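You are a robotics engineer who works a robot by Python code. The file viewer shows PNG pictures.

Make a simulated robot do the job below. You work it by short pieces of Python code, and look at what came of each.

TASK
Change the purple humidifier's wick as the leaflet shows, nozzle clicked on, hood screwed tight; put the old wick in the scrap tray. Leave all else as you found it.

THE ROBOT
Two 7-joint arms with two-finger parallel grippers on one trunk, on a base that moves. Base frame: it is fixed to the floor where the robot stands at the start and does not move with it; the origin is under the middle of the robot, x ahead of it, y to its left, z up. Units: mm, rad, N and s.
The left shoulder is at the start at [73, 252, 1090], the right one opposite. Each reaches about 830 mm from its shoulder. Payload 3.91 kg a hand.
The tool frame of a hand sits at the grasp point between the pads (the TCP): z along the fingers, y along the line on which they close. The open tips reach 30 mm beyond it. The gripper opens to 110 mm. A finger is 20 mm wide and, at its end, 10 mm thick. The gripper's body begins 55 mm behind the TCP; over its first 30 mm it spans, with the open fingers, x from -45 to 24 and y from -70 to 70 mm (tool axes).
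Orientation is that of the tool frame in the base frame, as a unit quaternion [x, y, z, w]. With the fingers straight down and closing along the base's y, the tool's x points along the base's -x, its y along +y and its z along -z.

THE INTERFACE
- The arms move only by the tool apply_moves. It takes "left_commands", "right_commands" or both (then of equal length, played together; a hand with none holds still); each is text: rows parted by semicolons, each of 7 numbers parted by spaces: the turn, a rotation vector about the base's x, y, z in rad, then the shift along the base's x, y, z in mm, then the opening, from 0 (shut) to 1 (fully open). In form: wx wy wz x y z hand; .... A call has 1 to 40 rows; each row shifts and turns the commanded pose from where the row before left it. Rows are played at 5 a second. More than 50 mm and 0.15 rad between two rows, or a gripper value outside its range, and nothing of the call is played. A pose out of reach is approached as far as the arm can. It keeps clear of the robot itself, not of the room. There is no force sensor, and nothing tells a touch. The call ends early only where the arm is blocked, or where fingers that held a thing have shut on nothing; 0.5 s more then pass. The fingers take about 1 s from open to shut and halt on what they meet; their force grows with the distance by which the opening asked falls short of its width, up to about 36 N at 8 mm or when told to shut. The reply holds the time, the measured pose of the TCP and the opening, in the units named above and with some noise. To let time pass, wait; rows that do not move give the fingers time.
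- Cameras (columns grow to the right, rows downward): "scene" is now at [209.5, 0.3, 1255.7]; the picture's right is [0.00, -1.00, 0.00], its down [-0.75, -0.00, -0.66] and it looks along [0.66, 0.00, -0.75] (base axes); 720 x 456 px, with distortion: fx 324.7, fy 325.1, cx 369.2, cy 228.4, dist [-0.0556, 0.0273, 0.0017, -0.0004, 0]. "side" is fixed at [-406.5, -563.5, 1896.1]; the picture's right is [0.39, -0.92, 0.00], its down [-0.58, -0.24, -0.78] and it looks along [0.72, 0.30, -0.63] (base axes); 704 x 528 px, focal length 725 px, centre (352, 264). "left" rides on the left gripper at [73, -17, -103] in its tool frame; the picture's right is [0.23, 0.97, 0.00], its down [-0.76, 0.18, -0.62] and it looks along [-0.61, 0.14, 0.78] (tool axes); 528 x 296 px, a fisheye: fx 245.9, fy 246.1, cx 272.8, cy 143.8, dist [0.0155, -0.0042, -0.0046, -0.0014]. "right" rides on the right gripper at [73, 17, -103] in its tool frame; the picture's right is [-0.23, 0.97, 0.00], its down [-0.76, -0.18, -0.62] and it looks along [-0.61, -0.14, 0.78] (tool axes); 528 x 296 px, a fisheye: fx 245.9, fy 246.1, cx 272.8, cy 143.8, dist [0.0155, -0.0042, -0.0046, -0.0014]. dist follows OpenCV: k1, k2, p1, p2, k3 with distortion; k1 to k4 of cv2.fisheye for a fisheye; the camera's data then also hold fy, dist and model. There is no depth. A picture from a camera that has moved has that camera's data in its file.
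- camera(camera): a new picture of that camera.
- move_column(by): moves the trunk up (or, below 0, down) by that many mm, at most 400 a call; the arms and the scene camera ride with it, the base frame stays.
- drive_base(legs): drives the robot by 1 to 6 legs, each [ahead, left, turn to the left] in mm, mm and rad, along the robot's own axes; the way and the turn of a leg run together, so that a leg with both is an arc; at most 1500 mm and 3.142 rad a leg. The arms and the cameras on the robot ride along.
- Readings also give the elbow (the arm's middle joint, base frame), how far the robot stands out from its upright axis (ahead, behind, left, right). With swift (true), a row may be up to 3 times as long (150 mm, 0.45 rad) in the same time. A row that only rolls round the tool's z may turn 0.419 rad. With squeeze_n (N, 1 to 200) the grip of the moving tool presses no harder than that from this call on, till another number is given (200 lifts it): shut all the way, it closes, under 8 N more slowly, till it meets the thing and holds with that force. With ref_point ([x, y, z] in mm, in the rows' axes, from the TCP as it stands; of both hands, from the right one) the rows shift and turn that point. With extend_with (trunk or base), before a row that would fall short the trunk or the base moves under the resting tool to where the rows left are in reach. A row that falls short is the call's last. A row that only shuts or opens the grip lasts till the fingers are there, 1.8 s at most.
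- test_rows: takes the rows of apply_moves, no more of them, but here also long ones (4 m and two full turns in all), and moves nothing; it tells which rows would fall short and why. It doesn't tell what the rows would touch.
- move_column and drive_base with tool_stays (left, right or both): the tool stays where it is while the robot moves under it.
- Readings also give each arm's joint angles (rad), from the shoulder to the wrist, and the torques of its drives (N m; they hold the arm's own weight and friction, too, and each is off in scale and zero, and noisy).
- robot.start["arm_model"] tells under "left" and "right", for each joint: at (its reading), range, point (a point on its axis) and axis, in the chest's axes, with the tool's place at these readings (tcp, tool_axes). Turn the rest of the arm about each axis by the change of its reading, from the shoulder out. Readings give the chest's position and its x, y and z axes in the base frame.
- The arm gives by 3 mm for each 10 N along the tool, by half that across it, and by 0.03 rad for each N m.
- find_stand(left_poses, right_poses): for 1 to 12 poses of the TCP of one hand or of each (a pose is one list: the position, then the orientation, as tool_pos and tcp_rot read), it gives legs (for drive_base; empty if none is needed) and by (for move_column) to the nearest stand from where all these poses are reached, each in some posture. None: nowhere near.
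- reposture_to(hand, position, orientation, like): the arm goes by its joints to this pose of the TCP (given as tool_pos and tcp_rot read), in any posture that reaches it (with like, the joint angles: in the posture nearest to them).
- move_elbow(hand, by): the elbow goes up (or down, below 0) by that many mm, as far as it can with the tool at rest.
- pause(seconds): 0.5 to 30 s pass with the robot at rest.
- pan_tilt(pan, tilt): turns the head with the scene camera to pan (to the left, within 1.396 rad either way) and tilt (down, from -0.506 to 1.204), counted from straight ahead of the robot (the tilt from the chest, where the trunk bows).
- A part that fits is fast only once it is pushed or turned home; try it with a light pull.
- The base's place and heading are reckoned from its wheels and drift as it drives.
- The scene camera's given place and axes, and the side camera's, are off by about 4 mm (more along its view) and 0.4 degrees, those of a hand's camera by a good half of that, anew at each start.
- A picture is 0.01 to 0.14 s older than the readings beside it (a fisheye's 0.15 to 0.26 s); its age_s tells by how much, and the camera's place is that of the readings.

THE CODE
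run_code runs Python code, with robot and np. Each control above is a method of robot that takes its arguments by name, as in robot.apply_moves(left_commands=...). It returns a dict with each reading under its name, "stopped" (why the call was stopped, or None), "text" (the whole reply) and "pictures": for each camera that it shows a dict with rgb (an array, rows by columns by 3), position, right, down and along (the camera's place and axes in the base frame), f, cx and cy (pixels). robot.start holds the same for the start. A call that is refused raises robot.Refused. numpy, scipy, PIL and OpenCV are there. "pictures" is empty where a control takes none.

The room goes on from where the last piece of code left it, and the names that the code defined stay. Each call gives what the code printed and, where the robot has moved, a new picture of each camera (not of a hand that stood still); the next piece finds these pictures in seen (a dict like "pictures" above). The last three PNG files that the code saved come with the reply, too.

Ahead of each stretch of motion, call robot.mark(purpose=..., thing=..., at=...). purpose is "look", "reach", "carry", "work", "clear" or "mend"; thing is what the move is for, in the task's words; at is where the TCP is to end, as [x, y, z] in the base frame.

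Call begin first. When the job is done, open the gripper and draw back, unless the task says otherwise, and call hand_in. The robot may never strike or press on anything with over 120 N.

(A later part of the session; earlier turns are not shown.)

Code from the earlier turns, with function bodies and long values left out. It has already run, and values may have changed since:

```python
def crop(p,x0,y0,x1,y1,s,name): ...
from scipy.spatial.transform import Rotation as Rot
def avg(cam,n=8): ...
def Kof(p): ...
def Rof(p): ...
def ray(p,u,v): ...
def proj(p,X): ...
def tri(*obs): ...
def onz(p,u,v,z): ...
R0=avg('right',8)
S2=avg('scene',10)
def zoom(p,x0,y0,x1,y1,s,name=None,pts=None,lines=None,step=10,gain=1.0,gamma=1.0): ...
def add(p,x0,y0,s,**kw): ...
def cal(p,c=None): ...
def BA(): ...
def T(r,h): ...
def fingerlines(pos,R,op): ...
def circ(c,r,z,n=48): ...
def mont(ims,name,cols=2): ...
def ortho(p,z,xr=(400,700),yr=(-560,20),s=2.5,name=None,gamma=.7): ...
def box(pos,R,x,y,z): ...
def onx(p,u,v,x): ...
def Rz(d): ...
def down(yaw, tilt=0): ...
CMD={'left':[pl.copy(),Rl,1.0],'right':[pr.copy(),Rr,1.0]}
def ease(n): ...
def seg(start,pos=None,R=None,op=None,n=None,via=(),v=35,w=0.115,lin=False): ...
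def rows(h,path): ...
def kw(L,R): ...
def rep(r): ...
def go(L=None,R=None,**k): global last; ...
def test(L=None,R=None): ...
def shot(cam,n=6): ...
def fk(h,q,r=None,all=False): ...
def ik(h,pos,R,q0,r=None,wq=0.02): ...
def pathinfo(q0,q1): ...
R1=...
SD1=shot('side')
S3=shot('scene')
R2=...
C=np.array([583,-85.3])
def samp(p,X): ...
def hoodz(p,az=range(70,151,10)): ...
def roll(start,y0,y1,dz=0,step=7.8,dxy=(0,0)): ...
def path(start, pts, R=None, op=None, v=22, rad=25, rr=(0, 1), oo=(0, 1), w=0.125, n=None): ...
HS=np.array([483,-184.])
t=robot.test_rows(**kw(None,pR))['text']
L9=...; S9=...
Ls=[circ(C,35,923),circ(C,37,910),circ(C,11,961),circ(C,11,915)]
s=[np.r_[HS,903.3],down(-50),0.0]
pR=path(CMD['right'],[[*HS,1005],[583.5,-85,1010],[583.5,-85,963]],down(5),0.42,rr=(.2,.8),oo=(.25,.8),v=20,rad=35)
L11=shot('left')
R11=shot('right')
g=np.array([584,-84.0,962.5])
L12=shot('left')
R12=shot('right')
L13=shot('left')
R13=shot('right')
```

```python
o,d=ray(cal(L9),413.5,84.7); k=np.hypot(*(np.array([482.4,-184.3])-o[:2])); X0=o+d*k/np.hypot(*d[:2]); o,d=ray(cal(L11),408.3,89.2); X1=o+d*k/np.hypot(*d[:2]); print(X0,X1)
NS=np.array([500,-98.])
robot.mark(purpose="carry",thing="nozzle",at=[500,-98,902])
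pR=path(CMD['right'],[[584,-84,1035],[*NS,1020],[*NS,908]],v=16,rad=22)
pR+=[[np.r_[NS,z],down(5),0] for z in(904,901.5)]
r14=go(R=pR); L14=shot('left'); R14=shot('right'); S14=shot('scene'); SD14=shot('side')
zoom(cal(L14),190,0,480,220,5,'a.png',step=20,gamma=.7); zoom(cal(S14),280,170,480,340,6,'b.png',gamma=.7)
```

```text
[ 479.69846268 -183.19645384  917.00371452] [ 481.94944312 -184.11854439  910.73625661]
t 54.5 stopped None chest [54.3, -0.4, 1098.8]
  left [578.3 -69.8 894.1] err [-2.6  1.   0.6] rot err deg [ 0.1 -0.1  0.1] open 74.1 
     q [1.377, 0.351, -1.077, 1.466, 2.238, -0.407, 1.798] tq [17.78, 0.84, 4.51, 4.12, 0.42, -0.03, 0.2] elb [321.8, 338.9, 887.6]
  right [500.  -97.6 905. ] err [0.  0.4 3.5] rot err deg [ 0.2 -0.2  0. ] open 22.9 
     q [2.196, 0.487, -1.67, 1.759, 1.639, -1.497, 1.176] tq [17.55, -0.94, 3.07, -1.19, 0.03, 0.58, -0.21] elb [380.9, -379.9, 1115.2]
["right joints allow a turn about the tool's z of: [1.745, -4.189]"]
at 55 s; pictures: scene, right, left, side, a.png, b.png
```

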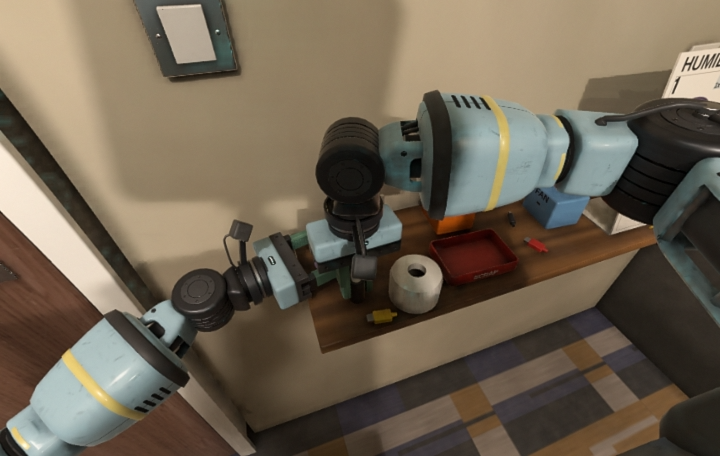

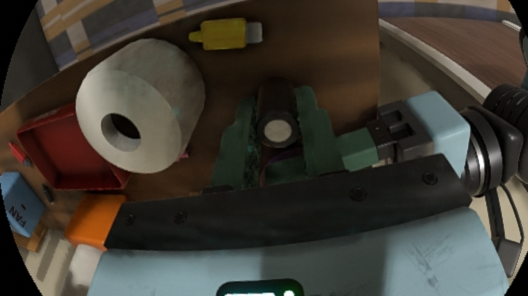

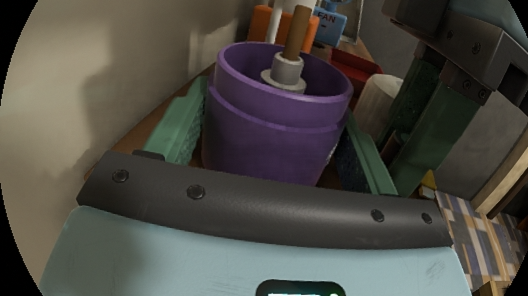

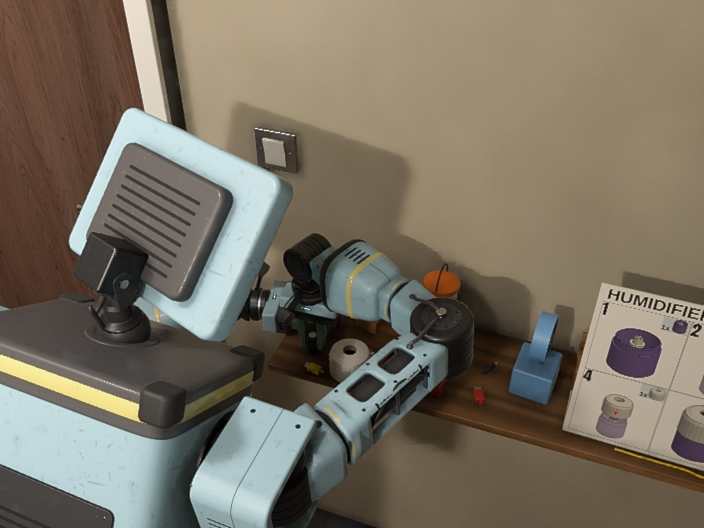

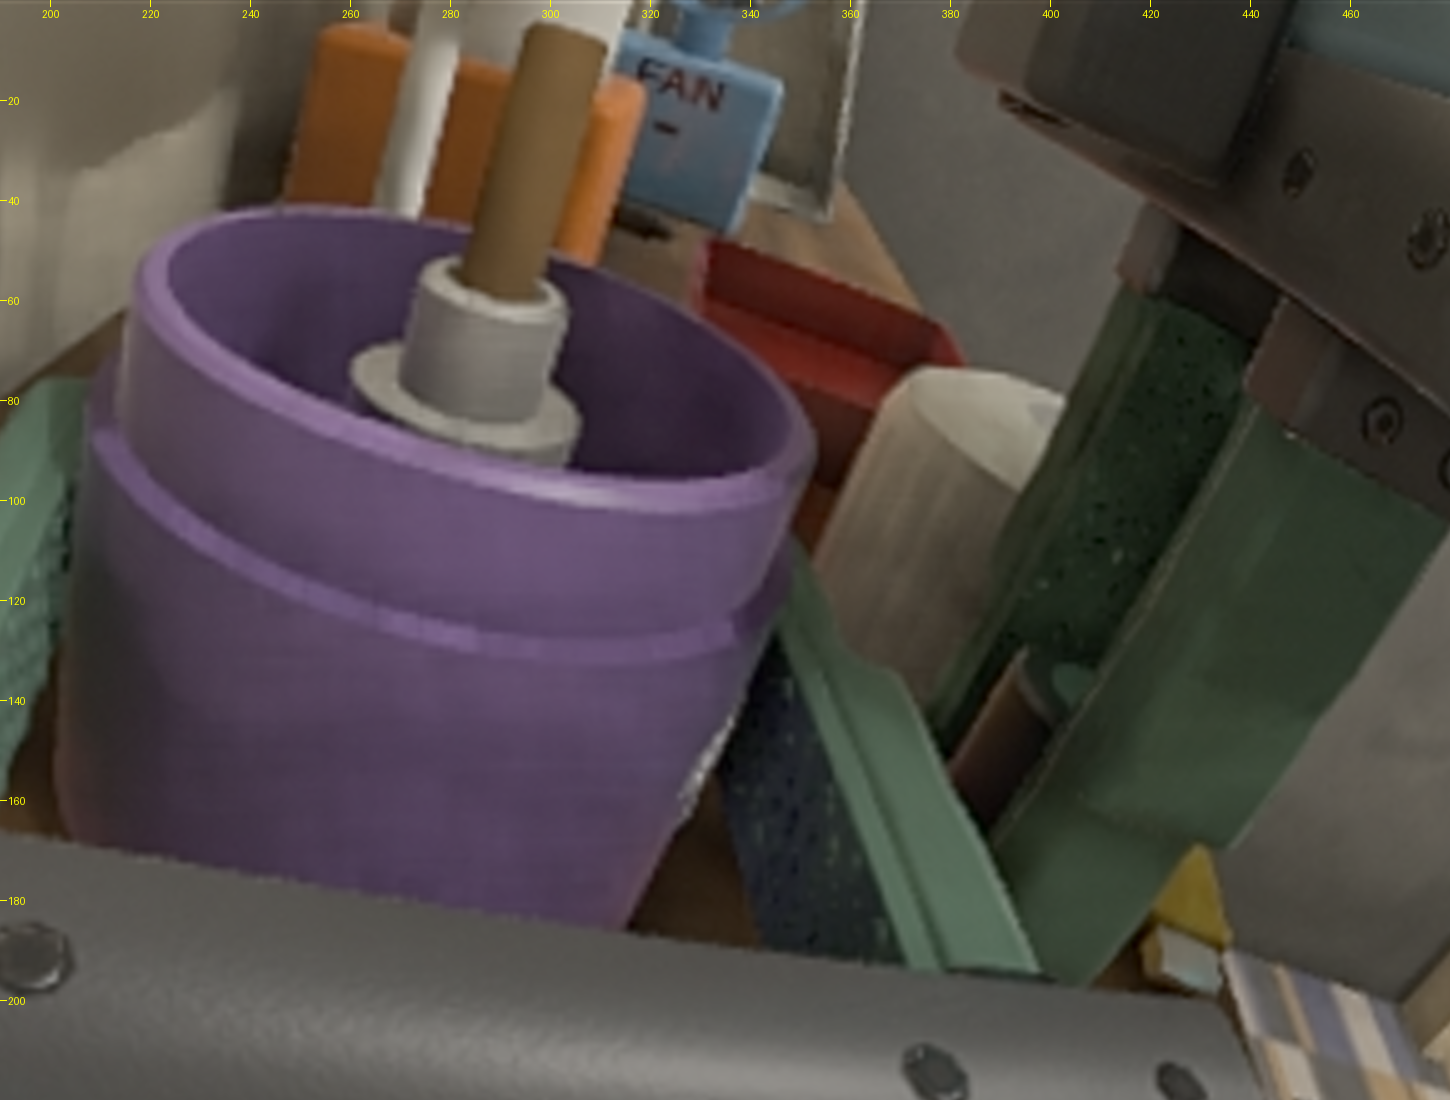

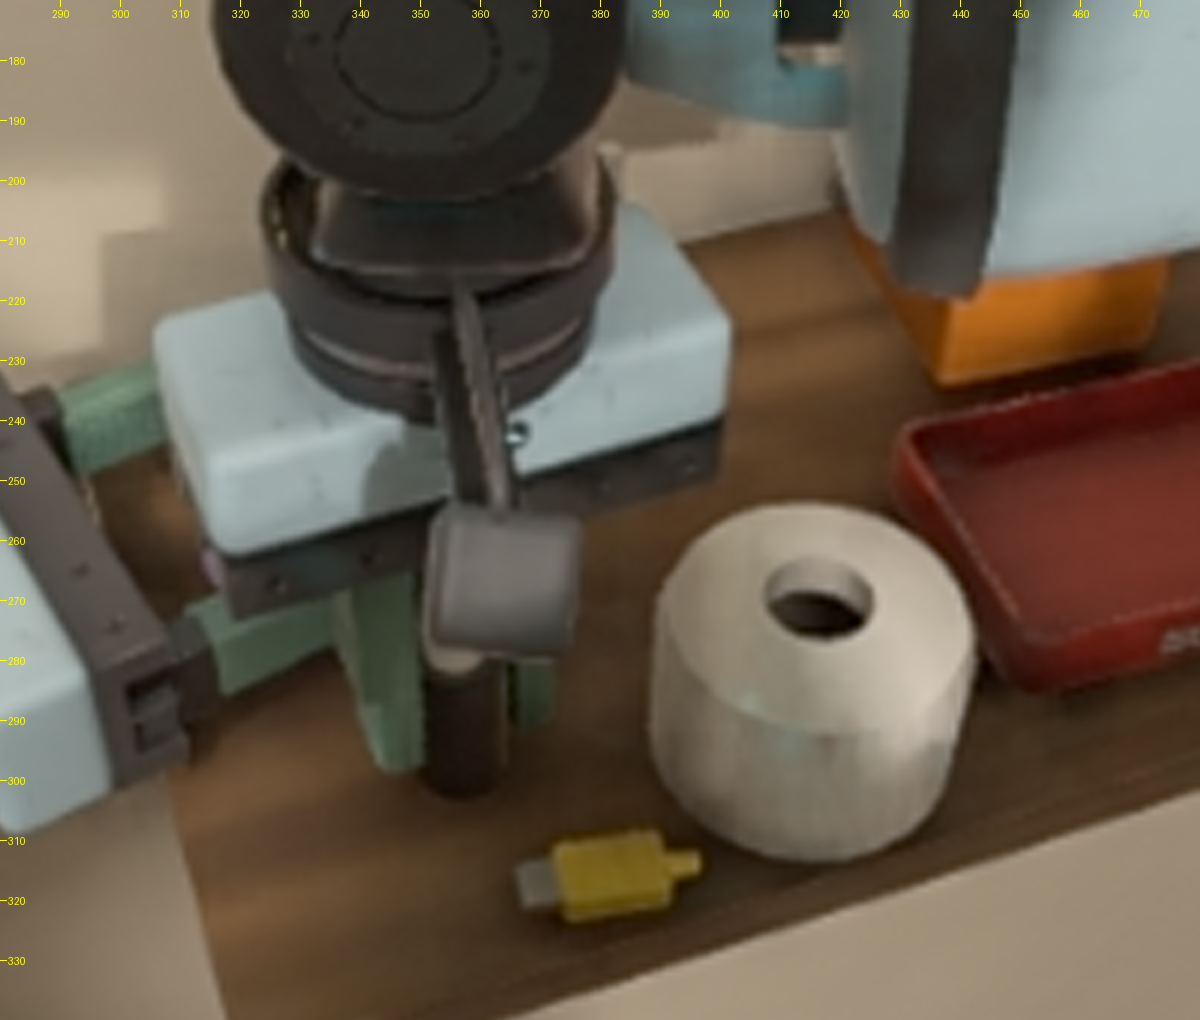

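```python
def oncyl(p,u,v,c):
    o,d=ray(p,u,v); t=((np.array(c[:2])-o[:2])@d[:2])/(d[:2]@d[:2]); return (o+d*t).round(1)
print('wick top',oncyl(cal(L14),190+567/5,32/5,C),'socket top',oncyl(cal(L14),190+492/5,289/5,C),'flange',oncyl(cal(L14),190+466/5,396/5,C))
print('wick w',np.linalg.norm(oncyl(cal(L14),190+495/5,140/5,C)-oncyl(cal(L14),190+574/5,160/5,C)),'socket w',np.linalg.norm(oncyl(cal(L14),190+410/5,325/5,C)-oncyl(cal(L14),190+560/5,360/5,C)))
robot.mark(purpose="clear",thing="nozzle",at=[500,-98,960])
s=[np.r_[NS,902.5],down(5),0.36]
go(R=[s,s])
RW=down(5,20); zw=RW.apply([0,0,1])
gw=np.array([584,-84,944.5])-21*zw
robot.mark(purpose="reach",thing="old wick",at=list(map(float,gw)))
pR=path(CMD['right'],[[*NS,995],gw+[0,0,38],gw],RW,0.25,rr=(.25,.8),oo=(.3,.8),v=18,rad=30)
r15=go(R=pR); L15=shot('left'); R15=shot('right'); S15=shot('scene')
ax=[np.array([[584,-84,929],[584,-84,953]]),circ([584,-84],4,953),circ([584,-84],8,929),circ([584,-84],35,923.5)]
mont([zoom(cal(L15),190,0,370,170,4,step=20,gamma=.7), zoom(cal(R15),190,10,370,180,4,step=20,gamma=.7,lines=ax)],'c.png')
```

```text
wick top [583.1 -85.3 953.9] socket top [583.4 -85.3 927.5] flange [583.  -85.3 915.6]
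wick w 7.6537572472608915 socket w 15.310780515702042
t 55.0 stopped None chest [55.3, -0.2, 1099.6]
  left [579.  -70.8 894.2] err [-1.9  0.   0.7] rot err deg [0.  0.1 0.1] open 74.1 
     q [1.379, 0.351, -1.077, 1.466, 2.239, -0.407, 1.799] tq [17.59, 0.8, 4.49, 3.63, 0.36, -0.14, 0.1] elb [321.8, 338.9, 887.6]
  right [499.8 -96.7 902.1] err [-0.2  1.3 -0.4] rot err deg [ 0.2 -0.1  0. ] open 40.2 
     q [2.192, 0.487, -1.676, 1.759, 1.635, -1.492, 1.178] tq [21.89, 0.03, 5.41, -0.73, 0.05, 0.14, -0.09] elb [377.0, -380.0, 1115.1]
["right joints allow a turn about the tool's z of: [1.745, -4.189]"]
t 57.7 stopped None chest [54.6, 1.1, 1099.2]
  left [578.8 -71.  894.2] err [-2.1 -0.2  0.7] rot err deg [0.  0.  0.1] open 74.1 
     q [1.375, 0.349, -1.075, 1.463, 2.239, -0.408, 1.794] tq [16.43, 0.07, 4.38, 3.55, 0.34, -0.17, 0.08] elb [325.0, 340.4, 890.4]
  right [577.  -83.5 965.6] err [0.2 1.1 1.4] rot err deg [-0.  -0.1 -0.1] open 27.2 
     q [2.272, 0.445, -1.637, 1.684, 1.401, -1.419, 1.169] tq [22.26, 0.49, 5.56, -1.56, -0.26, 0.32, -0.13] elb [378.9, -366.5, 1140.2]
["right joints allow a turn about the tool's z of: [2.094, -4.189]"]
at 58 s; pictures: scene, right, left, side, c.png
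```

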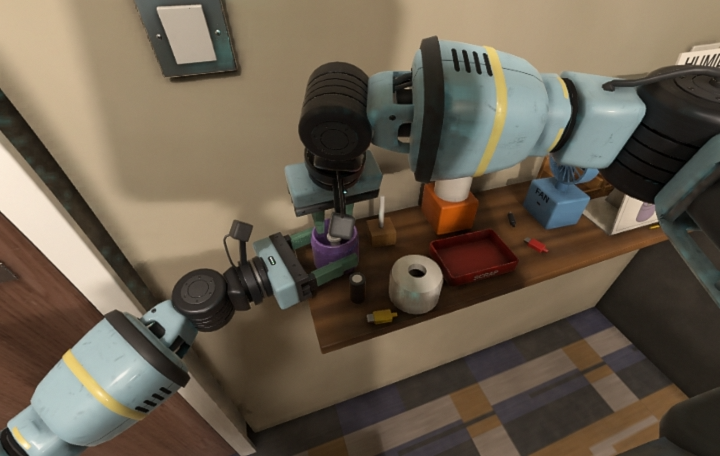

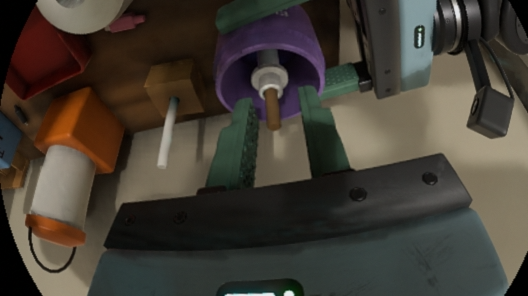

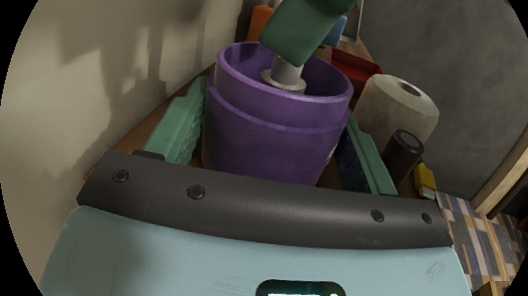

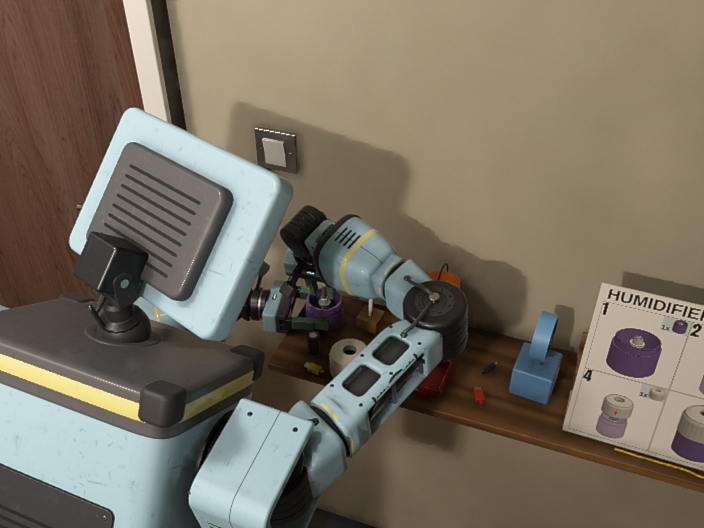

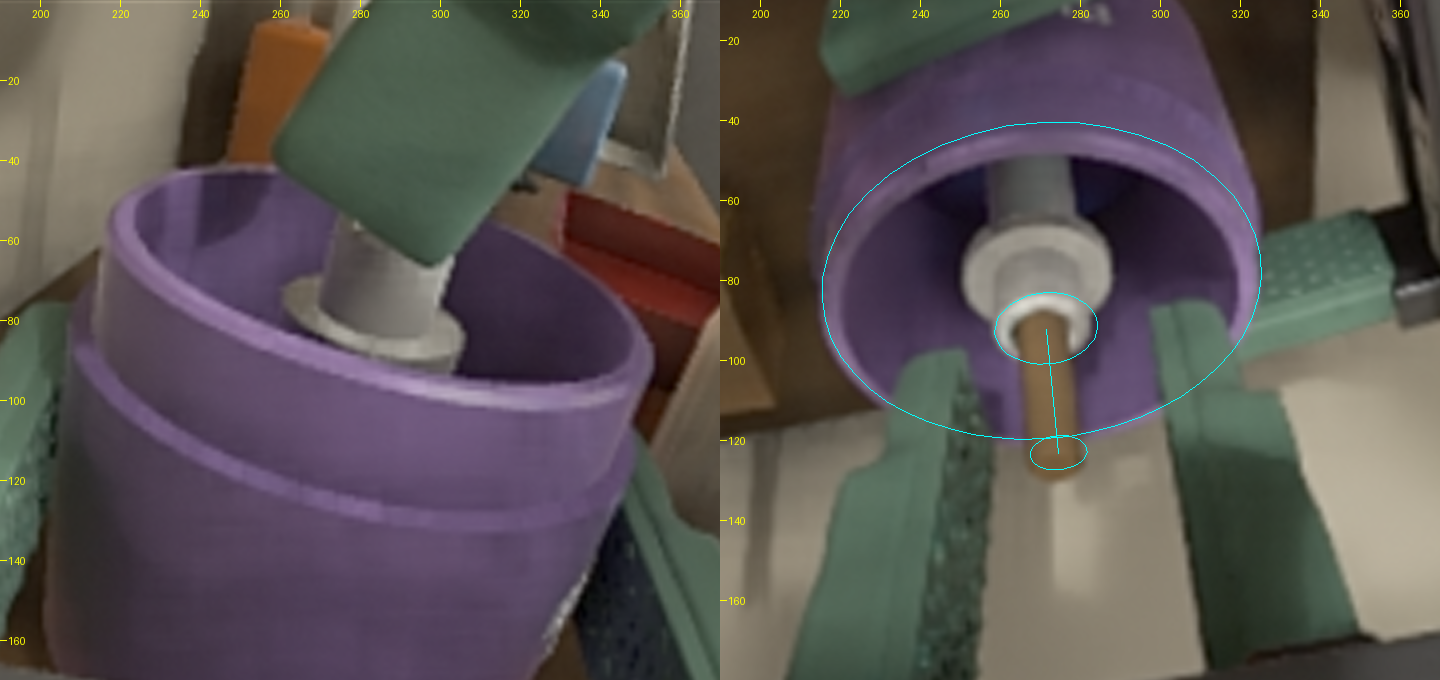

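```python
robot.mark(purpose="work",thing="old wick",at=list(map(float,gw+[0,-1.3,82])))
g=gw+[0,-1.3,0]
r16=go(R=[[g,RW,0.2],[g,RW,0.0]],squeeze_n=12); R16=shot('right')
if 4<r16['right_opening']<11:
    r17=go(R=path(CMD['right'],[g+[0,0,82]],v=9)); L17=shot('left'); R17=shot('right'); S17=shot('scene')
    mont([zoom(cal(L17),190,0,370,170,4,step=20,gamma=.7), zoom(cal(R17),190,0,370,170,4,step=20,gamma=.7),zoom(cal(S17),280,150,400,263,6,gamma=.7), zoom(cal(R16),190,0,370,170,4,step=20,gamma=.7)],'c.png')
```

```text
t 59.5 stopped None chest [55.6, 0.4, 1098.9]
  left [578.7 -71.  894.2] err [-2.2 -0.2  0.7] rot err deg [0.  0.  0.1] open 74.1 
     q [1.379, 0.351, -1.077, 1.466, 2.238, -0.407, 1.799] tq [16.87, 0.65, 4.29, 3.51, 0.34, -0.15, 0.1] elb [322.4, 340.1, 887.2]
  right [578.  -85.3 964.8] err [1.2 0.6 0.6] rot err deg [-0.  -0.2 -0.1] open 6.9 
     q [2.292, 0.45, -1.658, 1.688, 1.415, -1.405, 1.169] tq [22.13, 0.09, 5.58, -1.61, -0.16, 0.25, -0.13] elb [380.3, -370.2, 1144.9]
["right joints allow a turn about the tool's z of: [1.92, -4.189]"]
t 61.8 stopped None chest [55.6, 0.4, 1098.8]
  left [578.8 -71.  894.2] err [-2.1 -0.2  0.7] rot err deg [0.1 0.  0. ] open 74.1 
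     q [1.379, 0.351, -1.077, 1.466, 2.238, -0.407, 1.799] tq [16.76, 0.83, 4.26, 3.6, 0.31, -0.17, 0.09] elb [322.4, 340.1, 887.2]
  right [ 576.6  -85.6 1047.7] err [-0.2  0.3  1.5] rot err deg [-0.  -0.2 -0.1] open 6.9 
     q [2.409, 0.431, -1.574, 1.613, 1.539, -1.522, 1.098] tq [22.27, -0.07, 5.39, -2.11, -0.17, 0.23, -0.09] elb [373.2, -366.9, 1185.0]
["right joints allow a turn about the tool's z of: [1.92, -4.014]"]
at 62 s; pictures: scene, right, left, side, c.png
```

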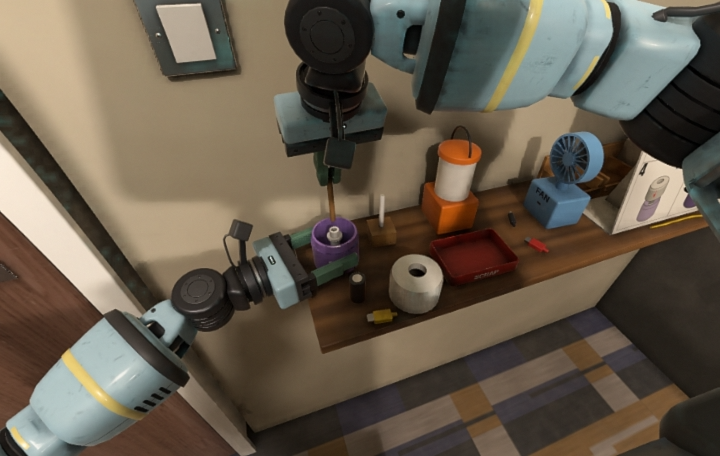

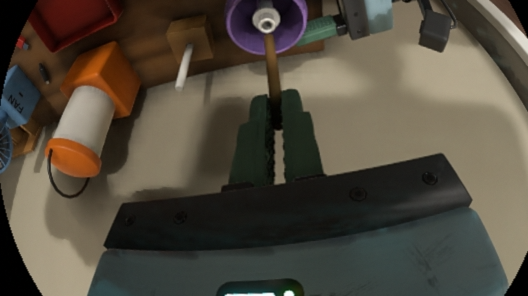

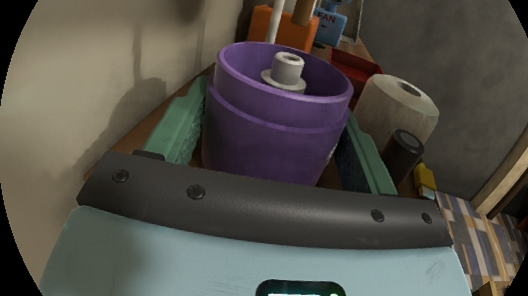

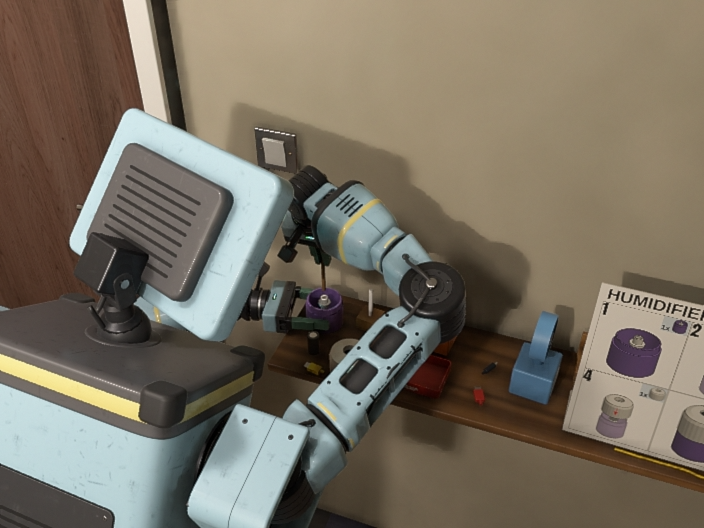

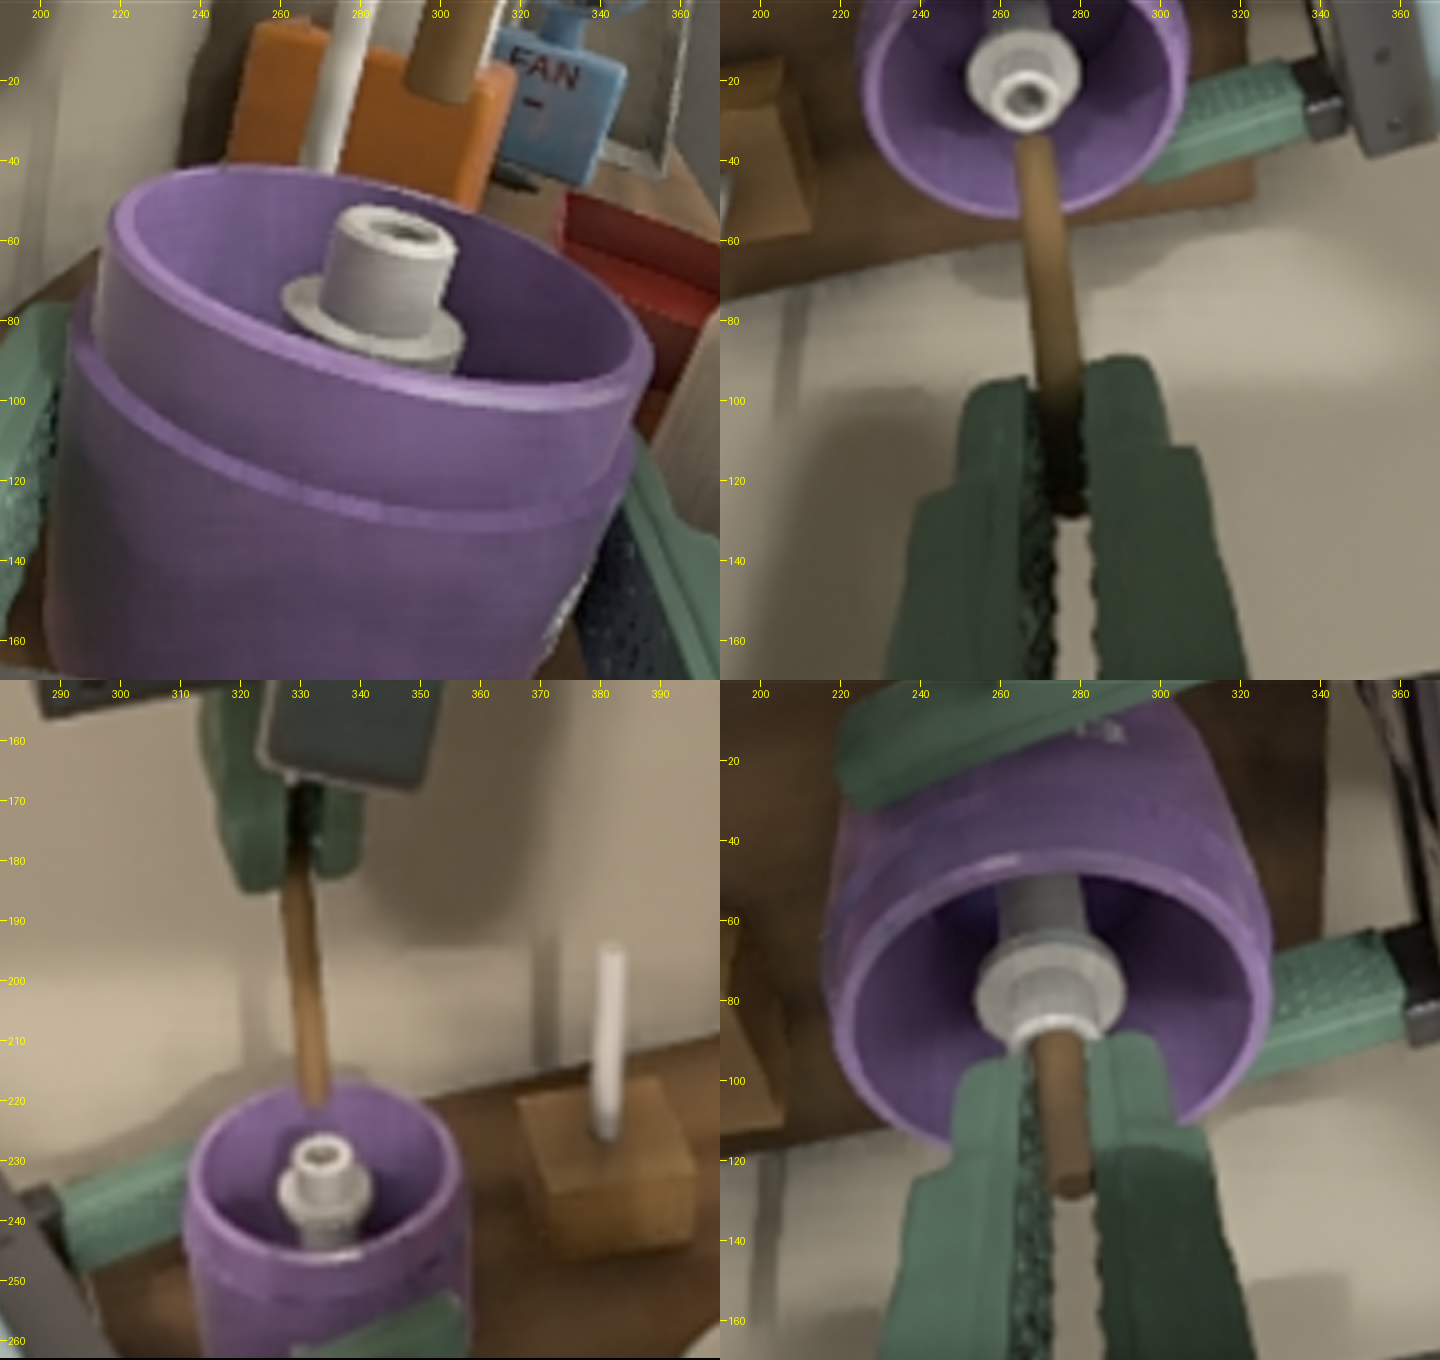

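```python
print('old wick tip',oncyl(cal(L17),190+439/4,93/4,C))
print('rim BL',tri((cal(S2),260+856/5,140+510/5),(cal(R1),220+518/5,456/5),(cal(SD1),260+658/5,190+773/5)))
print('rim FL',tri((cal(S2),260+965/5,140+688/5),(cal(R1),220+278/5,334/5),(cal(R0),160+760/5,10+345/5)))
print('rim FR',tri((cal(S2),260+1288/5,140+595/5),(cal(R1),220+120/5,645/5),(cal(R0),160+322/5,10+440/5)))
print('rim BR',tri((cal(S3),490,229),(cal(R1),220+328/5,727/5),(cal(R0),160+405/5,10+663/5)))
print('fan hub',tri((cal(S3),575,157),(cal(SD1),544,335)))
RT=down(-103,-42); wd=RT.apply([np.sin(np.radians(20)),0,np.cos(np.radians(20))]); print(wd)
TC=np.array([519,-305.])
tip=np.r_[TC+wd[:2]/np.linalg.norm(wd[:2])*43,867]; gT=tip-RT.apply([27.6,0,97]); print(gT,gT+RT.apply([0,0,-190]))
pT=path(CMD['right'],[[gT[0]+10,gT[1]+30,1035],gT],RT,rr=(0.03,.9),v=20,rad=70)
for s in pT[::2]+[pT[-1]]: print(s[0].round(),(s[0]+s[1].apply([27.6,0,97])).round(),(s[0]+s[1].apply([0,0,-190])).round(),(s[0]+s[1].apply([85,20,-115])).round())
test(R=pT)
```

```text
old wick tip [583.4 -85.2 945.5]
rim BL (array([ 553.8, -244. ,  882.7]), [0.4, 0.5, 0.7])
rim FL (array([ 473.2, -243. ,  883.3]), [0.5, 0.5, 0.7])
rim FR (array([ 475.3, -361.6,  883.7]), [0.4, 0.6, 0.9])
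rim BR (array([ 555.1, -363.1,  880.1]), [1.2, 0.7, 0.5])
fan hub (array([ 578.5, -519.4,  989.9]), [0.4, 0.4])
[ 0.19861999  0.8603177  -0.46947156]
[ 509.45837125 -346.32933472  920.61704334] [ 480.85926053 -470.20569286 1061.81456018]
[ 576.  -90. 1046.] [583. -90. 945.] [ 511.  -96. 1225.] [ 455.  -81. 1125.]
[ 572. -107. 1045.] [ 576. -103.  945.] [ 512. -115. 1225.] [ 454.  -93. 1128.]
[ 565. -132. 1044.] [ 563. -120.  944.] [ 517. -148. 1227.] [ 457. -109. 1137.]
[ 557. -164. 1042.] [ 550. -141.  945.] [ 522. -191. 1227.] [ 464. -132. 1148.]
[ 548. -201. 1041.] [ 537. -164.  947.] [ 525. -244. 1224.] [ 474. -165. 1159.]
[ 538. -241. 1039.] [ 527. -190.  953.] [ 523. -303. 1218.] [ 486. -205. 1169.]
[ 528. -280. 1033.] [ 522. -216.  955.] [ 516. -362. 1204.] [ 499. -253. 1172.]
[ 520. -313. 1013.] [ 521. -239.  944.] [ 506. -413. 1174.] [ 511. -299. 1156.]
[ 515. -330.  982.] [ 525. -250.  922.] [ 494. -444. 1132.] [ 521. -333. 1126.]
[ 512. -338.  953.] [ 532. -255.  899.] [ 484. -462. 1094.] [ 529. -356. 1095.]
[ 510. -343.  932.] [ 530. -260.  878.] [ 482. -467. 1073.] [ 527. -361. 1074.]
[ 509. -346.  921.] [ 529. -263.  867.] [ 481. -470. 1062.] [ 526. -364. 1063.]
[ 509. -346.  921.] [ 529. -263.  867.] [ 481. -470. 1062.] [ 526. -364. 1063.]
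every row is in reach
at 62 s; pictures: scene, side
```

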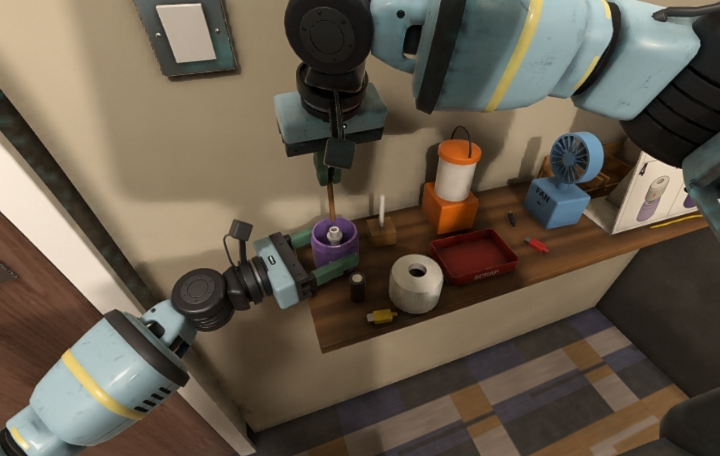

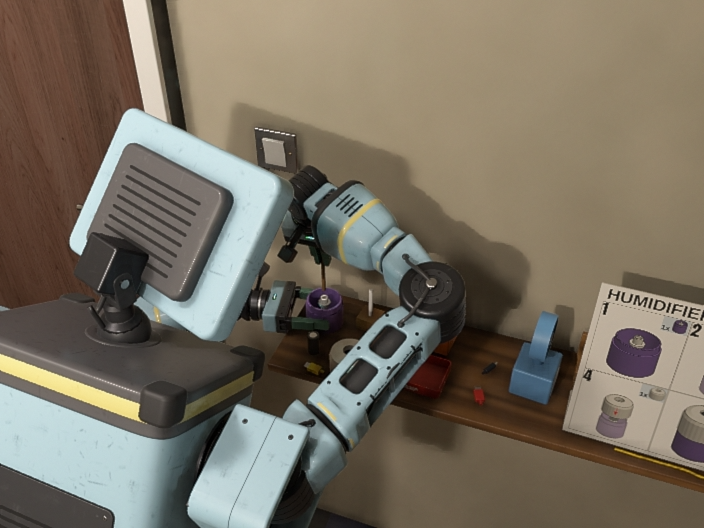

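```python
TC=np.array([514.5,-304.])
tip=np.r_[TC+wd[:2]/np.linalg.norm(wd[:2])*43,865]; gT=tip-RT.apply([27.6,0,97])
pT=path(CMD['right'],[[gT[0]+10,gT[1]+25,1035],gT],RT,rr=(0.03,.92),v=20,rad=70)
robot.mark(purpose="carry",thing="old wick",at=list(map(float,gT)))
r18=go(R=pT); R18=shot('right'); S18=shot('scene'); L18=shot('left'); SD18=shot('side')
mont([zoom(cal(R18),170,0,390,170,3.4,step=20,gamma=.7),zoom(cal(S18),410,190,560,310,5,gamma=.7)],'c.png')
mont([zoom(cal(R15),130,50,220,180,5,gamma=.7),zoom(cal(R17),150,0,240,130,5,gamma=.7),zoom(cal(R13),140,70,230,200,5,gamma=.7),zoom(cal(L18),240,0,320,70,5.5,gamma=.7),zoom(cal(S17),355,185,405,255,9,gamma=.7),zoom(cal(SD18),345,275,395,345,9,gamma=.7)],'a.png',cols=3)
```

```text
t 66.8 stopped None chest [55.0, 0.5, 1098.3]
  left [578.7 -71.  894.2] err [-2.2 -0.2  0.7] rot err deg [0.1 0.  0.2] open 74.1 
     q [1.382, 0.353, -1.08, 1.47, 2.238, -0.405, 1.803] tq [16.54, 0.19, 4.52, 3.45, 0.34, -0.09, 0.08] elb [323.2, 341.4, 884.2]
  right [ 504.9 -345.5  919.7] err [-0.1 -0.2  1.1] rot err deg [-0.3 -0.2  0.3] open 6.9 
     q [2.012, 1.319, -1.539, 1.74, 2.173, -1.114, 2.044] tq [13.84, 0.88, 5.76, -0.54, 0.57, 0.43, -0.18] elb [182.0, -567.0, 1079.8]
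["right joints allow a turn about the tool's z of: [1.047, -5.061]"]
at 67 s; pictures: scene, right, side, c.png, a.png
```

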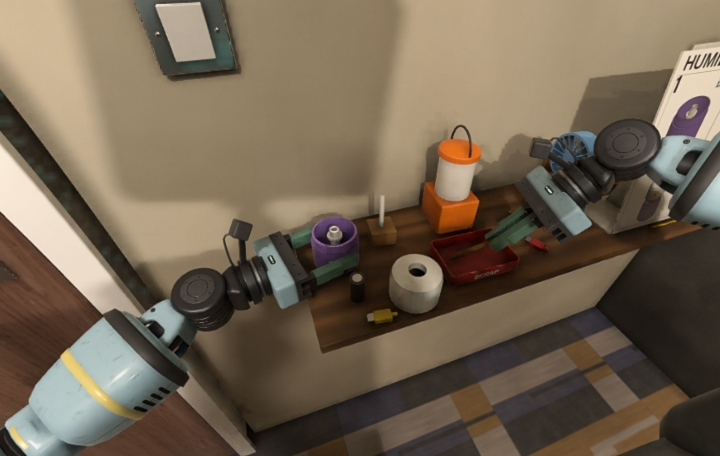

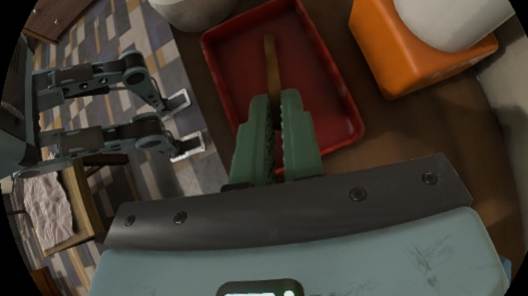

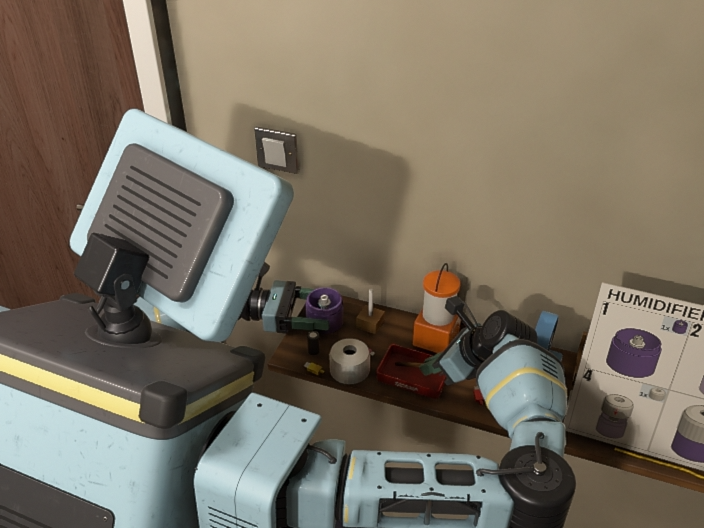

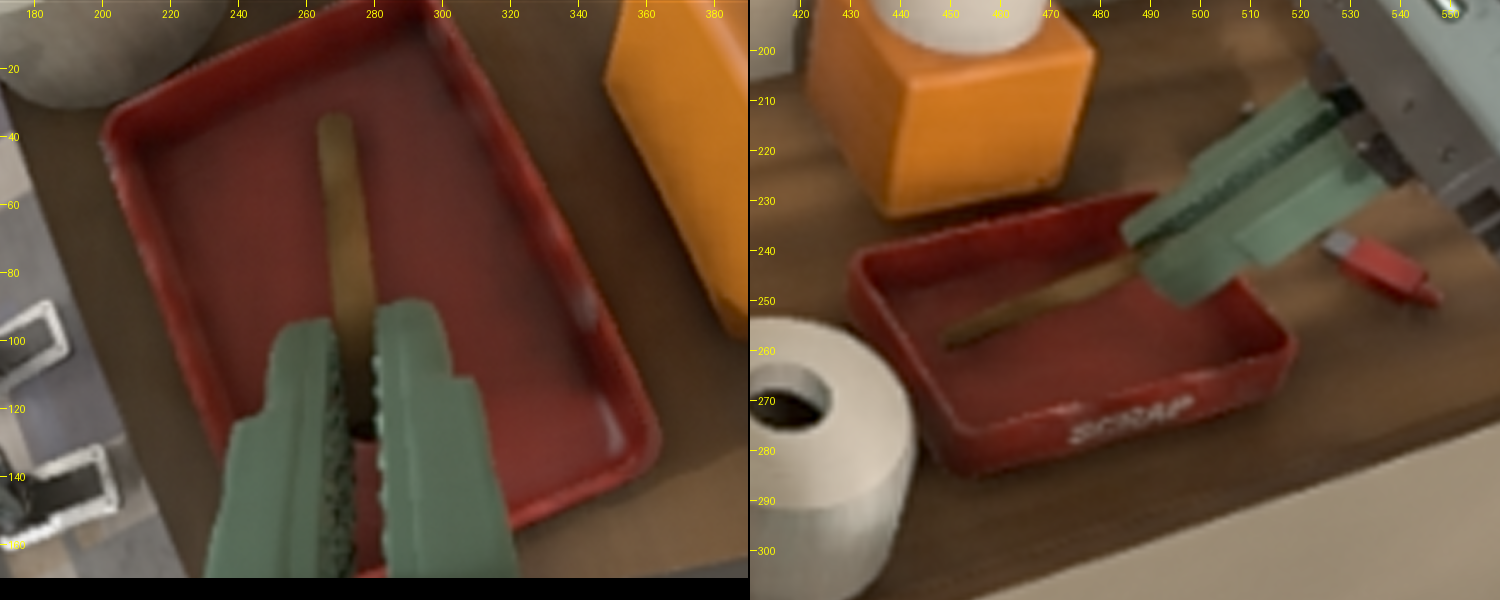

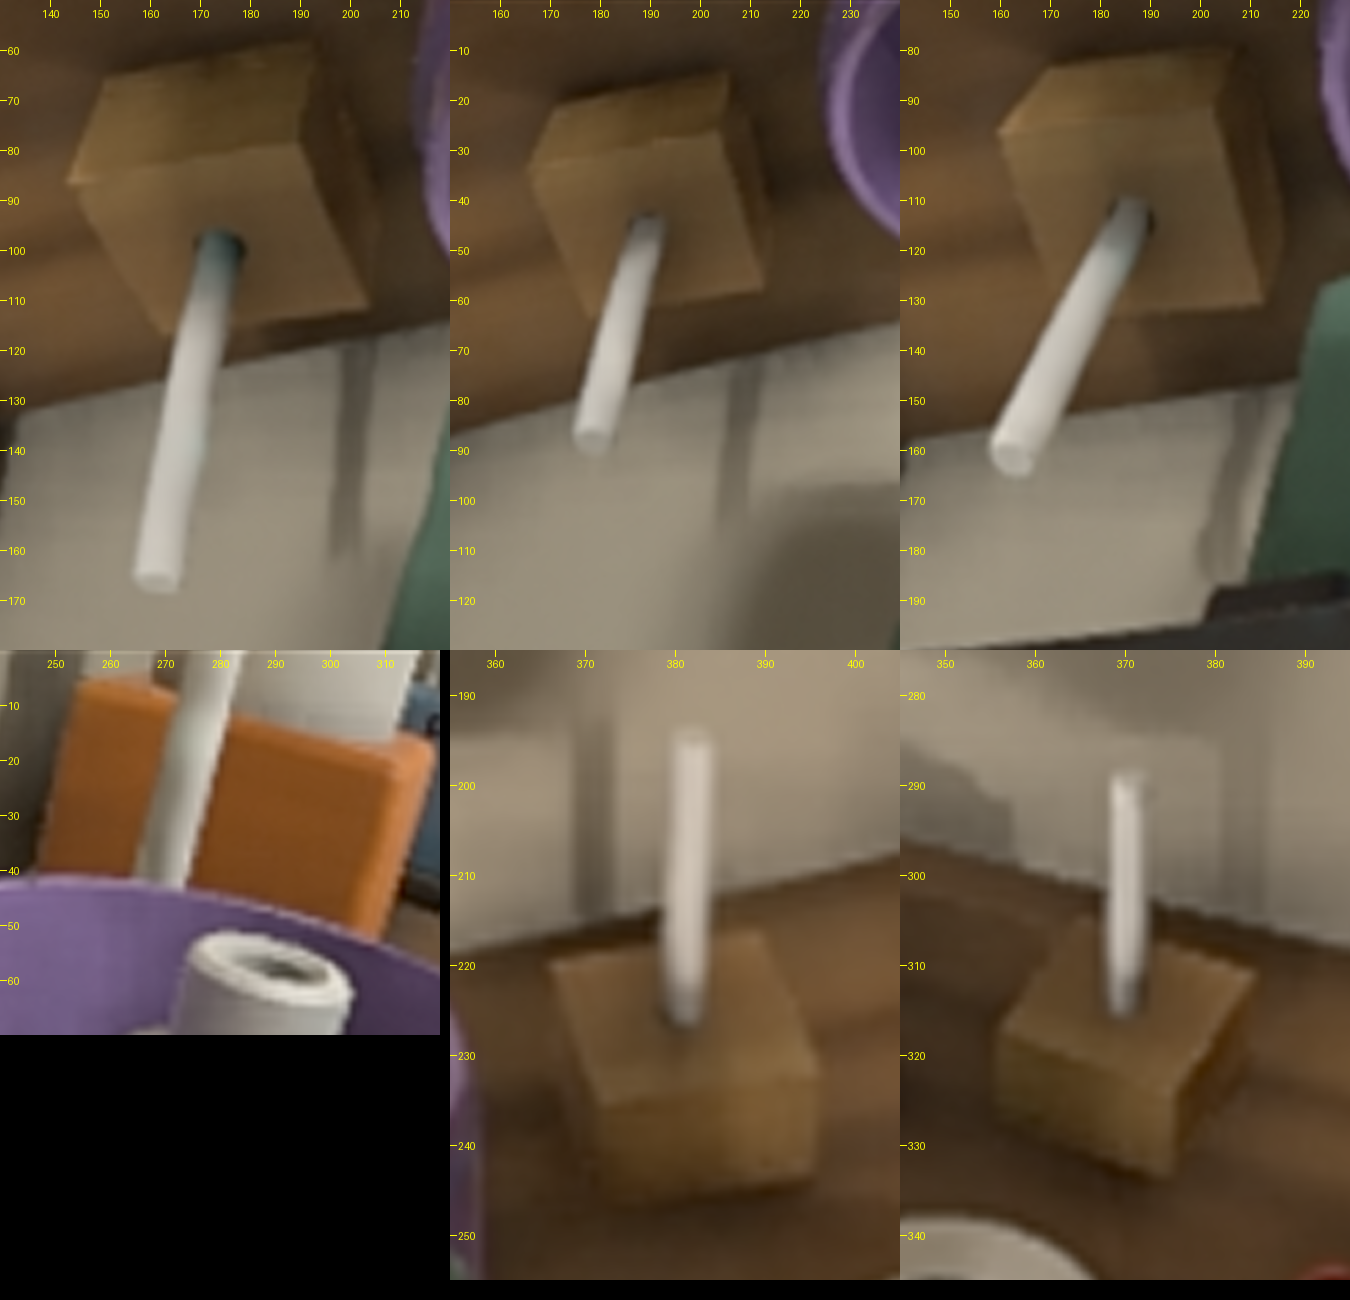

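```python
wt,e=tri((cal(R15),130+157/5,50+580/5),(cal(R17),150+142/5,441/5),(cal(R13),140+112/5,70+458/5),(cal(R2),100+958/4,654/4)); print(wt,e)
wb,e=tri((cal(R15),130+219/5,50+246/5),(cal(R17),150+198/5,228/5),(cal(R13),140+231/5,70+217/5),(cal(R2),100+908/4,490/4)); print(wb,e)
robot.mark(purpose="clear",thing="old wick",at=[505,-320,1000])
s=[gT,RT,0.25]; r19=go(R=[s,s]); R19=shot('right')
gw2=wt+[0,-0.7,-9.8]-21*zw
pR=path(CMD['right'],[[508,-300,1000],gw2+[-15,-5,42],gw2],RW,rr=(.08,.78),v=20,rad=45)
for s in pR[::2]+[pR[-1]]: print(s[0].round(),(s[0]+s[1].apply([0,0,30])).round(),(s[0]+s[1].apply([-24,-54,-55])).round(),(s[0]+s[1].apply([-24,54,-55])).round(),(s[0]+s[1].apply([85,20,-115])).round())
print(len(pR)); test(R=pR)
```

```text
[ 615.5 -173.5  954.3] [1.2, 1.3, 0.2, 0.5]
[ 614.9 -173.1  887.9] [0.5, 0.9, 0.4, 0.2]
t 67.6 stopped None chest [55.0, 0.5, 1098.3]
  left [578.7 -71.  894.2] err [-2.2 -0.2  0.7] rot err deg [0.1 0.  0.2] open 74.1 
     q [1.382, 0.353, -1.08, 1.47, 2.238, -0.405, 1.803] tq [16.82, 0.67, 4.36, 3.51, 0.35, -0.14, 0.11] elb [323.2, 341.4, 884.2]
  right [ 504.9 -345.6  919.5] err [-0.1 -0.3  0.9] rot err deg [-0.3 -0.2  0.3] open 27.5 
     q [2.012, 1.319, -1.539, 1.74, 2.173, -1.114, 2.044] tq [14.57, 1.1, 5.68, -0.36, 0.59, 0.43, -0.13] elb [182.0, -567.0, 1079.8]
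["right joints allow a turn about the tool's z of: [1.047, -5.061]"]
[ 505. -344.  921.] [ 510. -325.  899.] [ 440. -385.  946.] [ 545. -409.  946.] [ 521. -362. 1063.]
[ 505. -340.  929.] [ 510. -320.  907.] [ 440. -381.  954.] [ 546. -405.  954.] [ 522. -357. 1071.]
[ 506. -333.  942.] [ 510. -313.  919.] [ 442. -376.  966.] [ 548. -396.  969.] [ 520. -346. 1085.]
[ 506. -324.  957.] [ 509. -306.  933.] [ 449. -375.  981.] [ 556. -376.  994.] [ 510. -323. 1102.]
[ 508. -312.  975.] [ 510. -297.  950.] [ 459. -371. 1000.] [ 562. -350. 1021.] [ 497. -297. 1118.]
[ 514. -296.  991.] [ 516. -283.  964.] [ 475. -361. 1019.] [ 570. -316. 1046.] [ 484. -268. 1129.]
[ 526. -275. 1000.] [ 528. -266.  972.] [ 498. -344. 1033.] [ 577. -276. 1062.] [ 474. -240. 1130.]
[ 541. -254. 1002.] [ 544. -247.  973.] [ 525. -323. 1041.] [ 583. -236. 1069.] [ 466. -217. 1120.]
[ 555. -233. 1003.] [ 561. -229.  974.] [ 551. -299. 1050.] [ 584. -198. 1070.] [ 460. -202. 1107.]
[ 570. -213. 1004.] [ 578. -211.  976.] [ 573. -273. 1059.] [ 582. -166. 1069.] [ 458. -192. 1094.]
[ 583. -195. 1003.] [ 593. -194.  975.] [ 592. -249. 1063.] [ 582. -141. 1063.] [ 463. -186. 1082.]
[ 595. -181.  995.] [ 605. -181.  967.] [ 604. -235. 1055.] [ 594. -127. 1055.] [ 475. -172. 1074.]
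[ 602. -177.  982.] [ 612. -176.  953.] [ 611. -230. 1041.] [ 601. -123. 1041.] [ 482. -167. 1061.]
[ 606. -176.  970.] [ 616. -175.  942.] [ 615. -229. 1030.] [ 605. -121. 1030.] [ 486. -166. 1049.]
[ 608. -175.  964.] [ 619. -174.  936.] [ 617. -228. 1024.] [ 607. -121. 1024.] [ 488. -165. 1043.]
[ 608. -175.  964.] [ 619. -174.  936.] [ 617. -228. 1024.] [ 607. -121. 1024.] [ 488. -165. 1043.]
29
every row is in reach
at 68 s; pictures: scene, right, side
```

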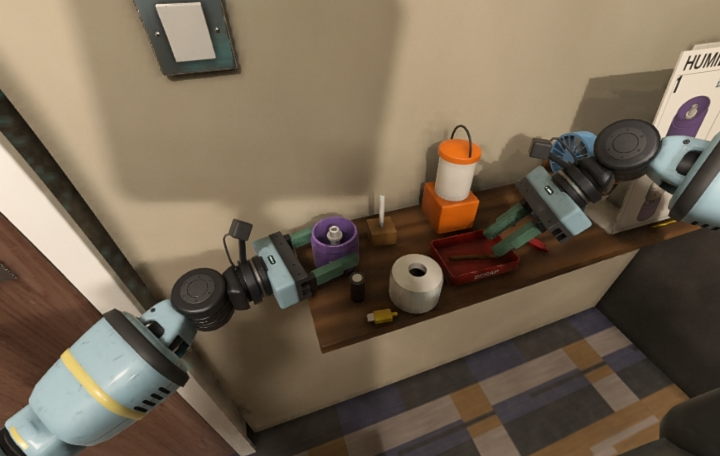

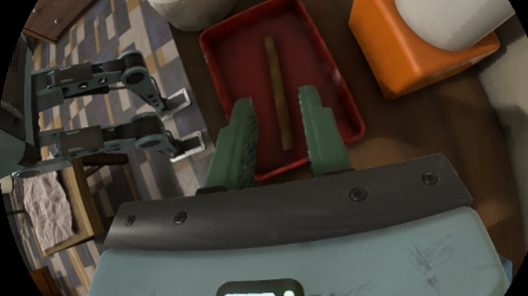

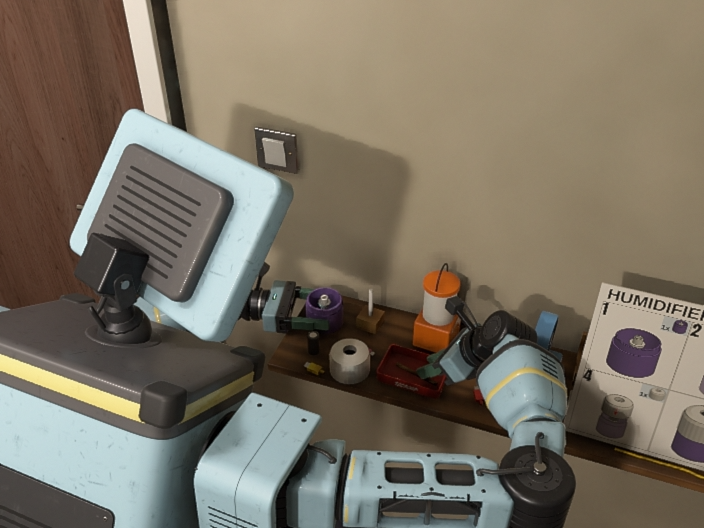

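```python
pR=path(CMD['right'],[[498,-290,1000],gw2+[-15,-2,42],gw2],RW,rr=(.05,.82),v=20,rad=45)
robot.mark(purpose="reach",thing="new wick",at=list(map(float,gw2)))
r20=go(R=pR); R20=shot('right'); L20=shot('left'); S20=shot('scene')
mont([zoom(cal(R20),220,20,330,150,5,gamma=.7),zoom(cal(R17),220,20,330,150,5,gamma=.7),zoom(cal(L20),230,0,340,80,5,gamma=.7)],'a.png',cols=3)
```

```text
t 73.2 stopped None chest [55.5, -0.7, 1100.4]
  left [578.7 -71.  894.2] err [-2.2 -0.2  0.7] rot err deg [ 0.1 -0.  -0. ] open 74.1 
     q [1.375, 0.349, -1.075, 1.463, 2.239, -0.408, 1.796] tq [16.72, 0.49, 4.35, 3.56, 0.33, -0.17, 0.08] elb [321.2, 341.1, 888.4]
  right [ 610.  -174.4  964.4] err [1.7 0.4 0.2] rot err deg [-0.2  0.2 -0.1] open 27.5 
     q [2.246, 0.63, -1.62, 1.642, 1.41, -1.393, 0.946] tq [21.89, -0.43, 5.67, -1.04, -0.23, 0.35, -0.08] elb [351.2, -426.7, 1130.6]
["right joints allow a turn about the tool's z of: [2.094, -3.84]"]
at 73 s; pictures: scene, right, side, a.png
```

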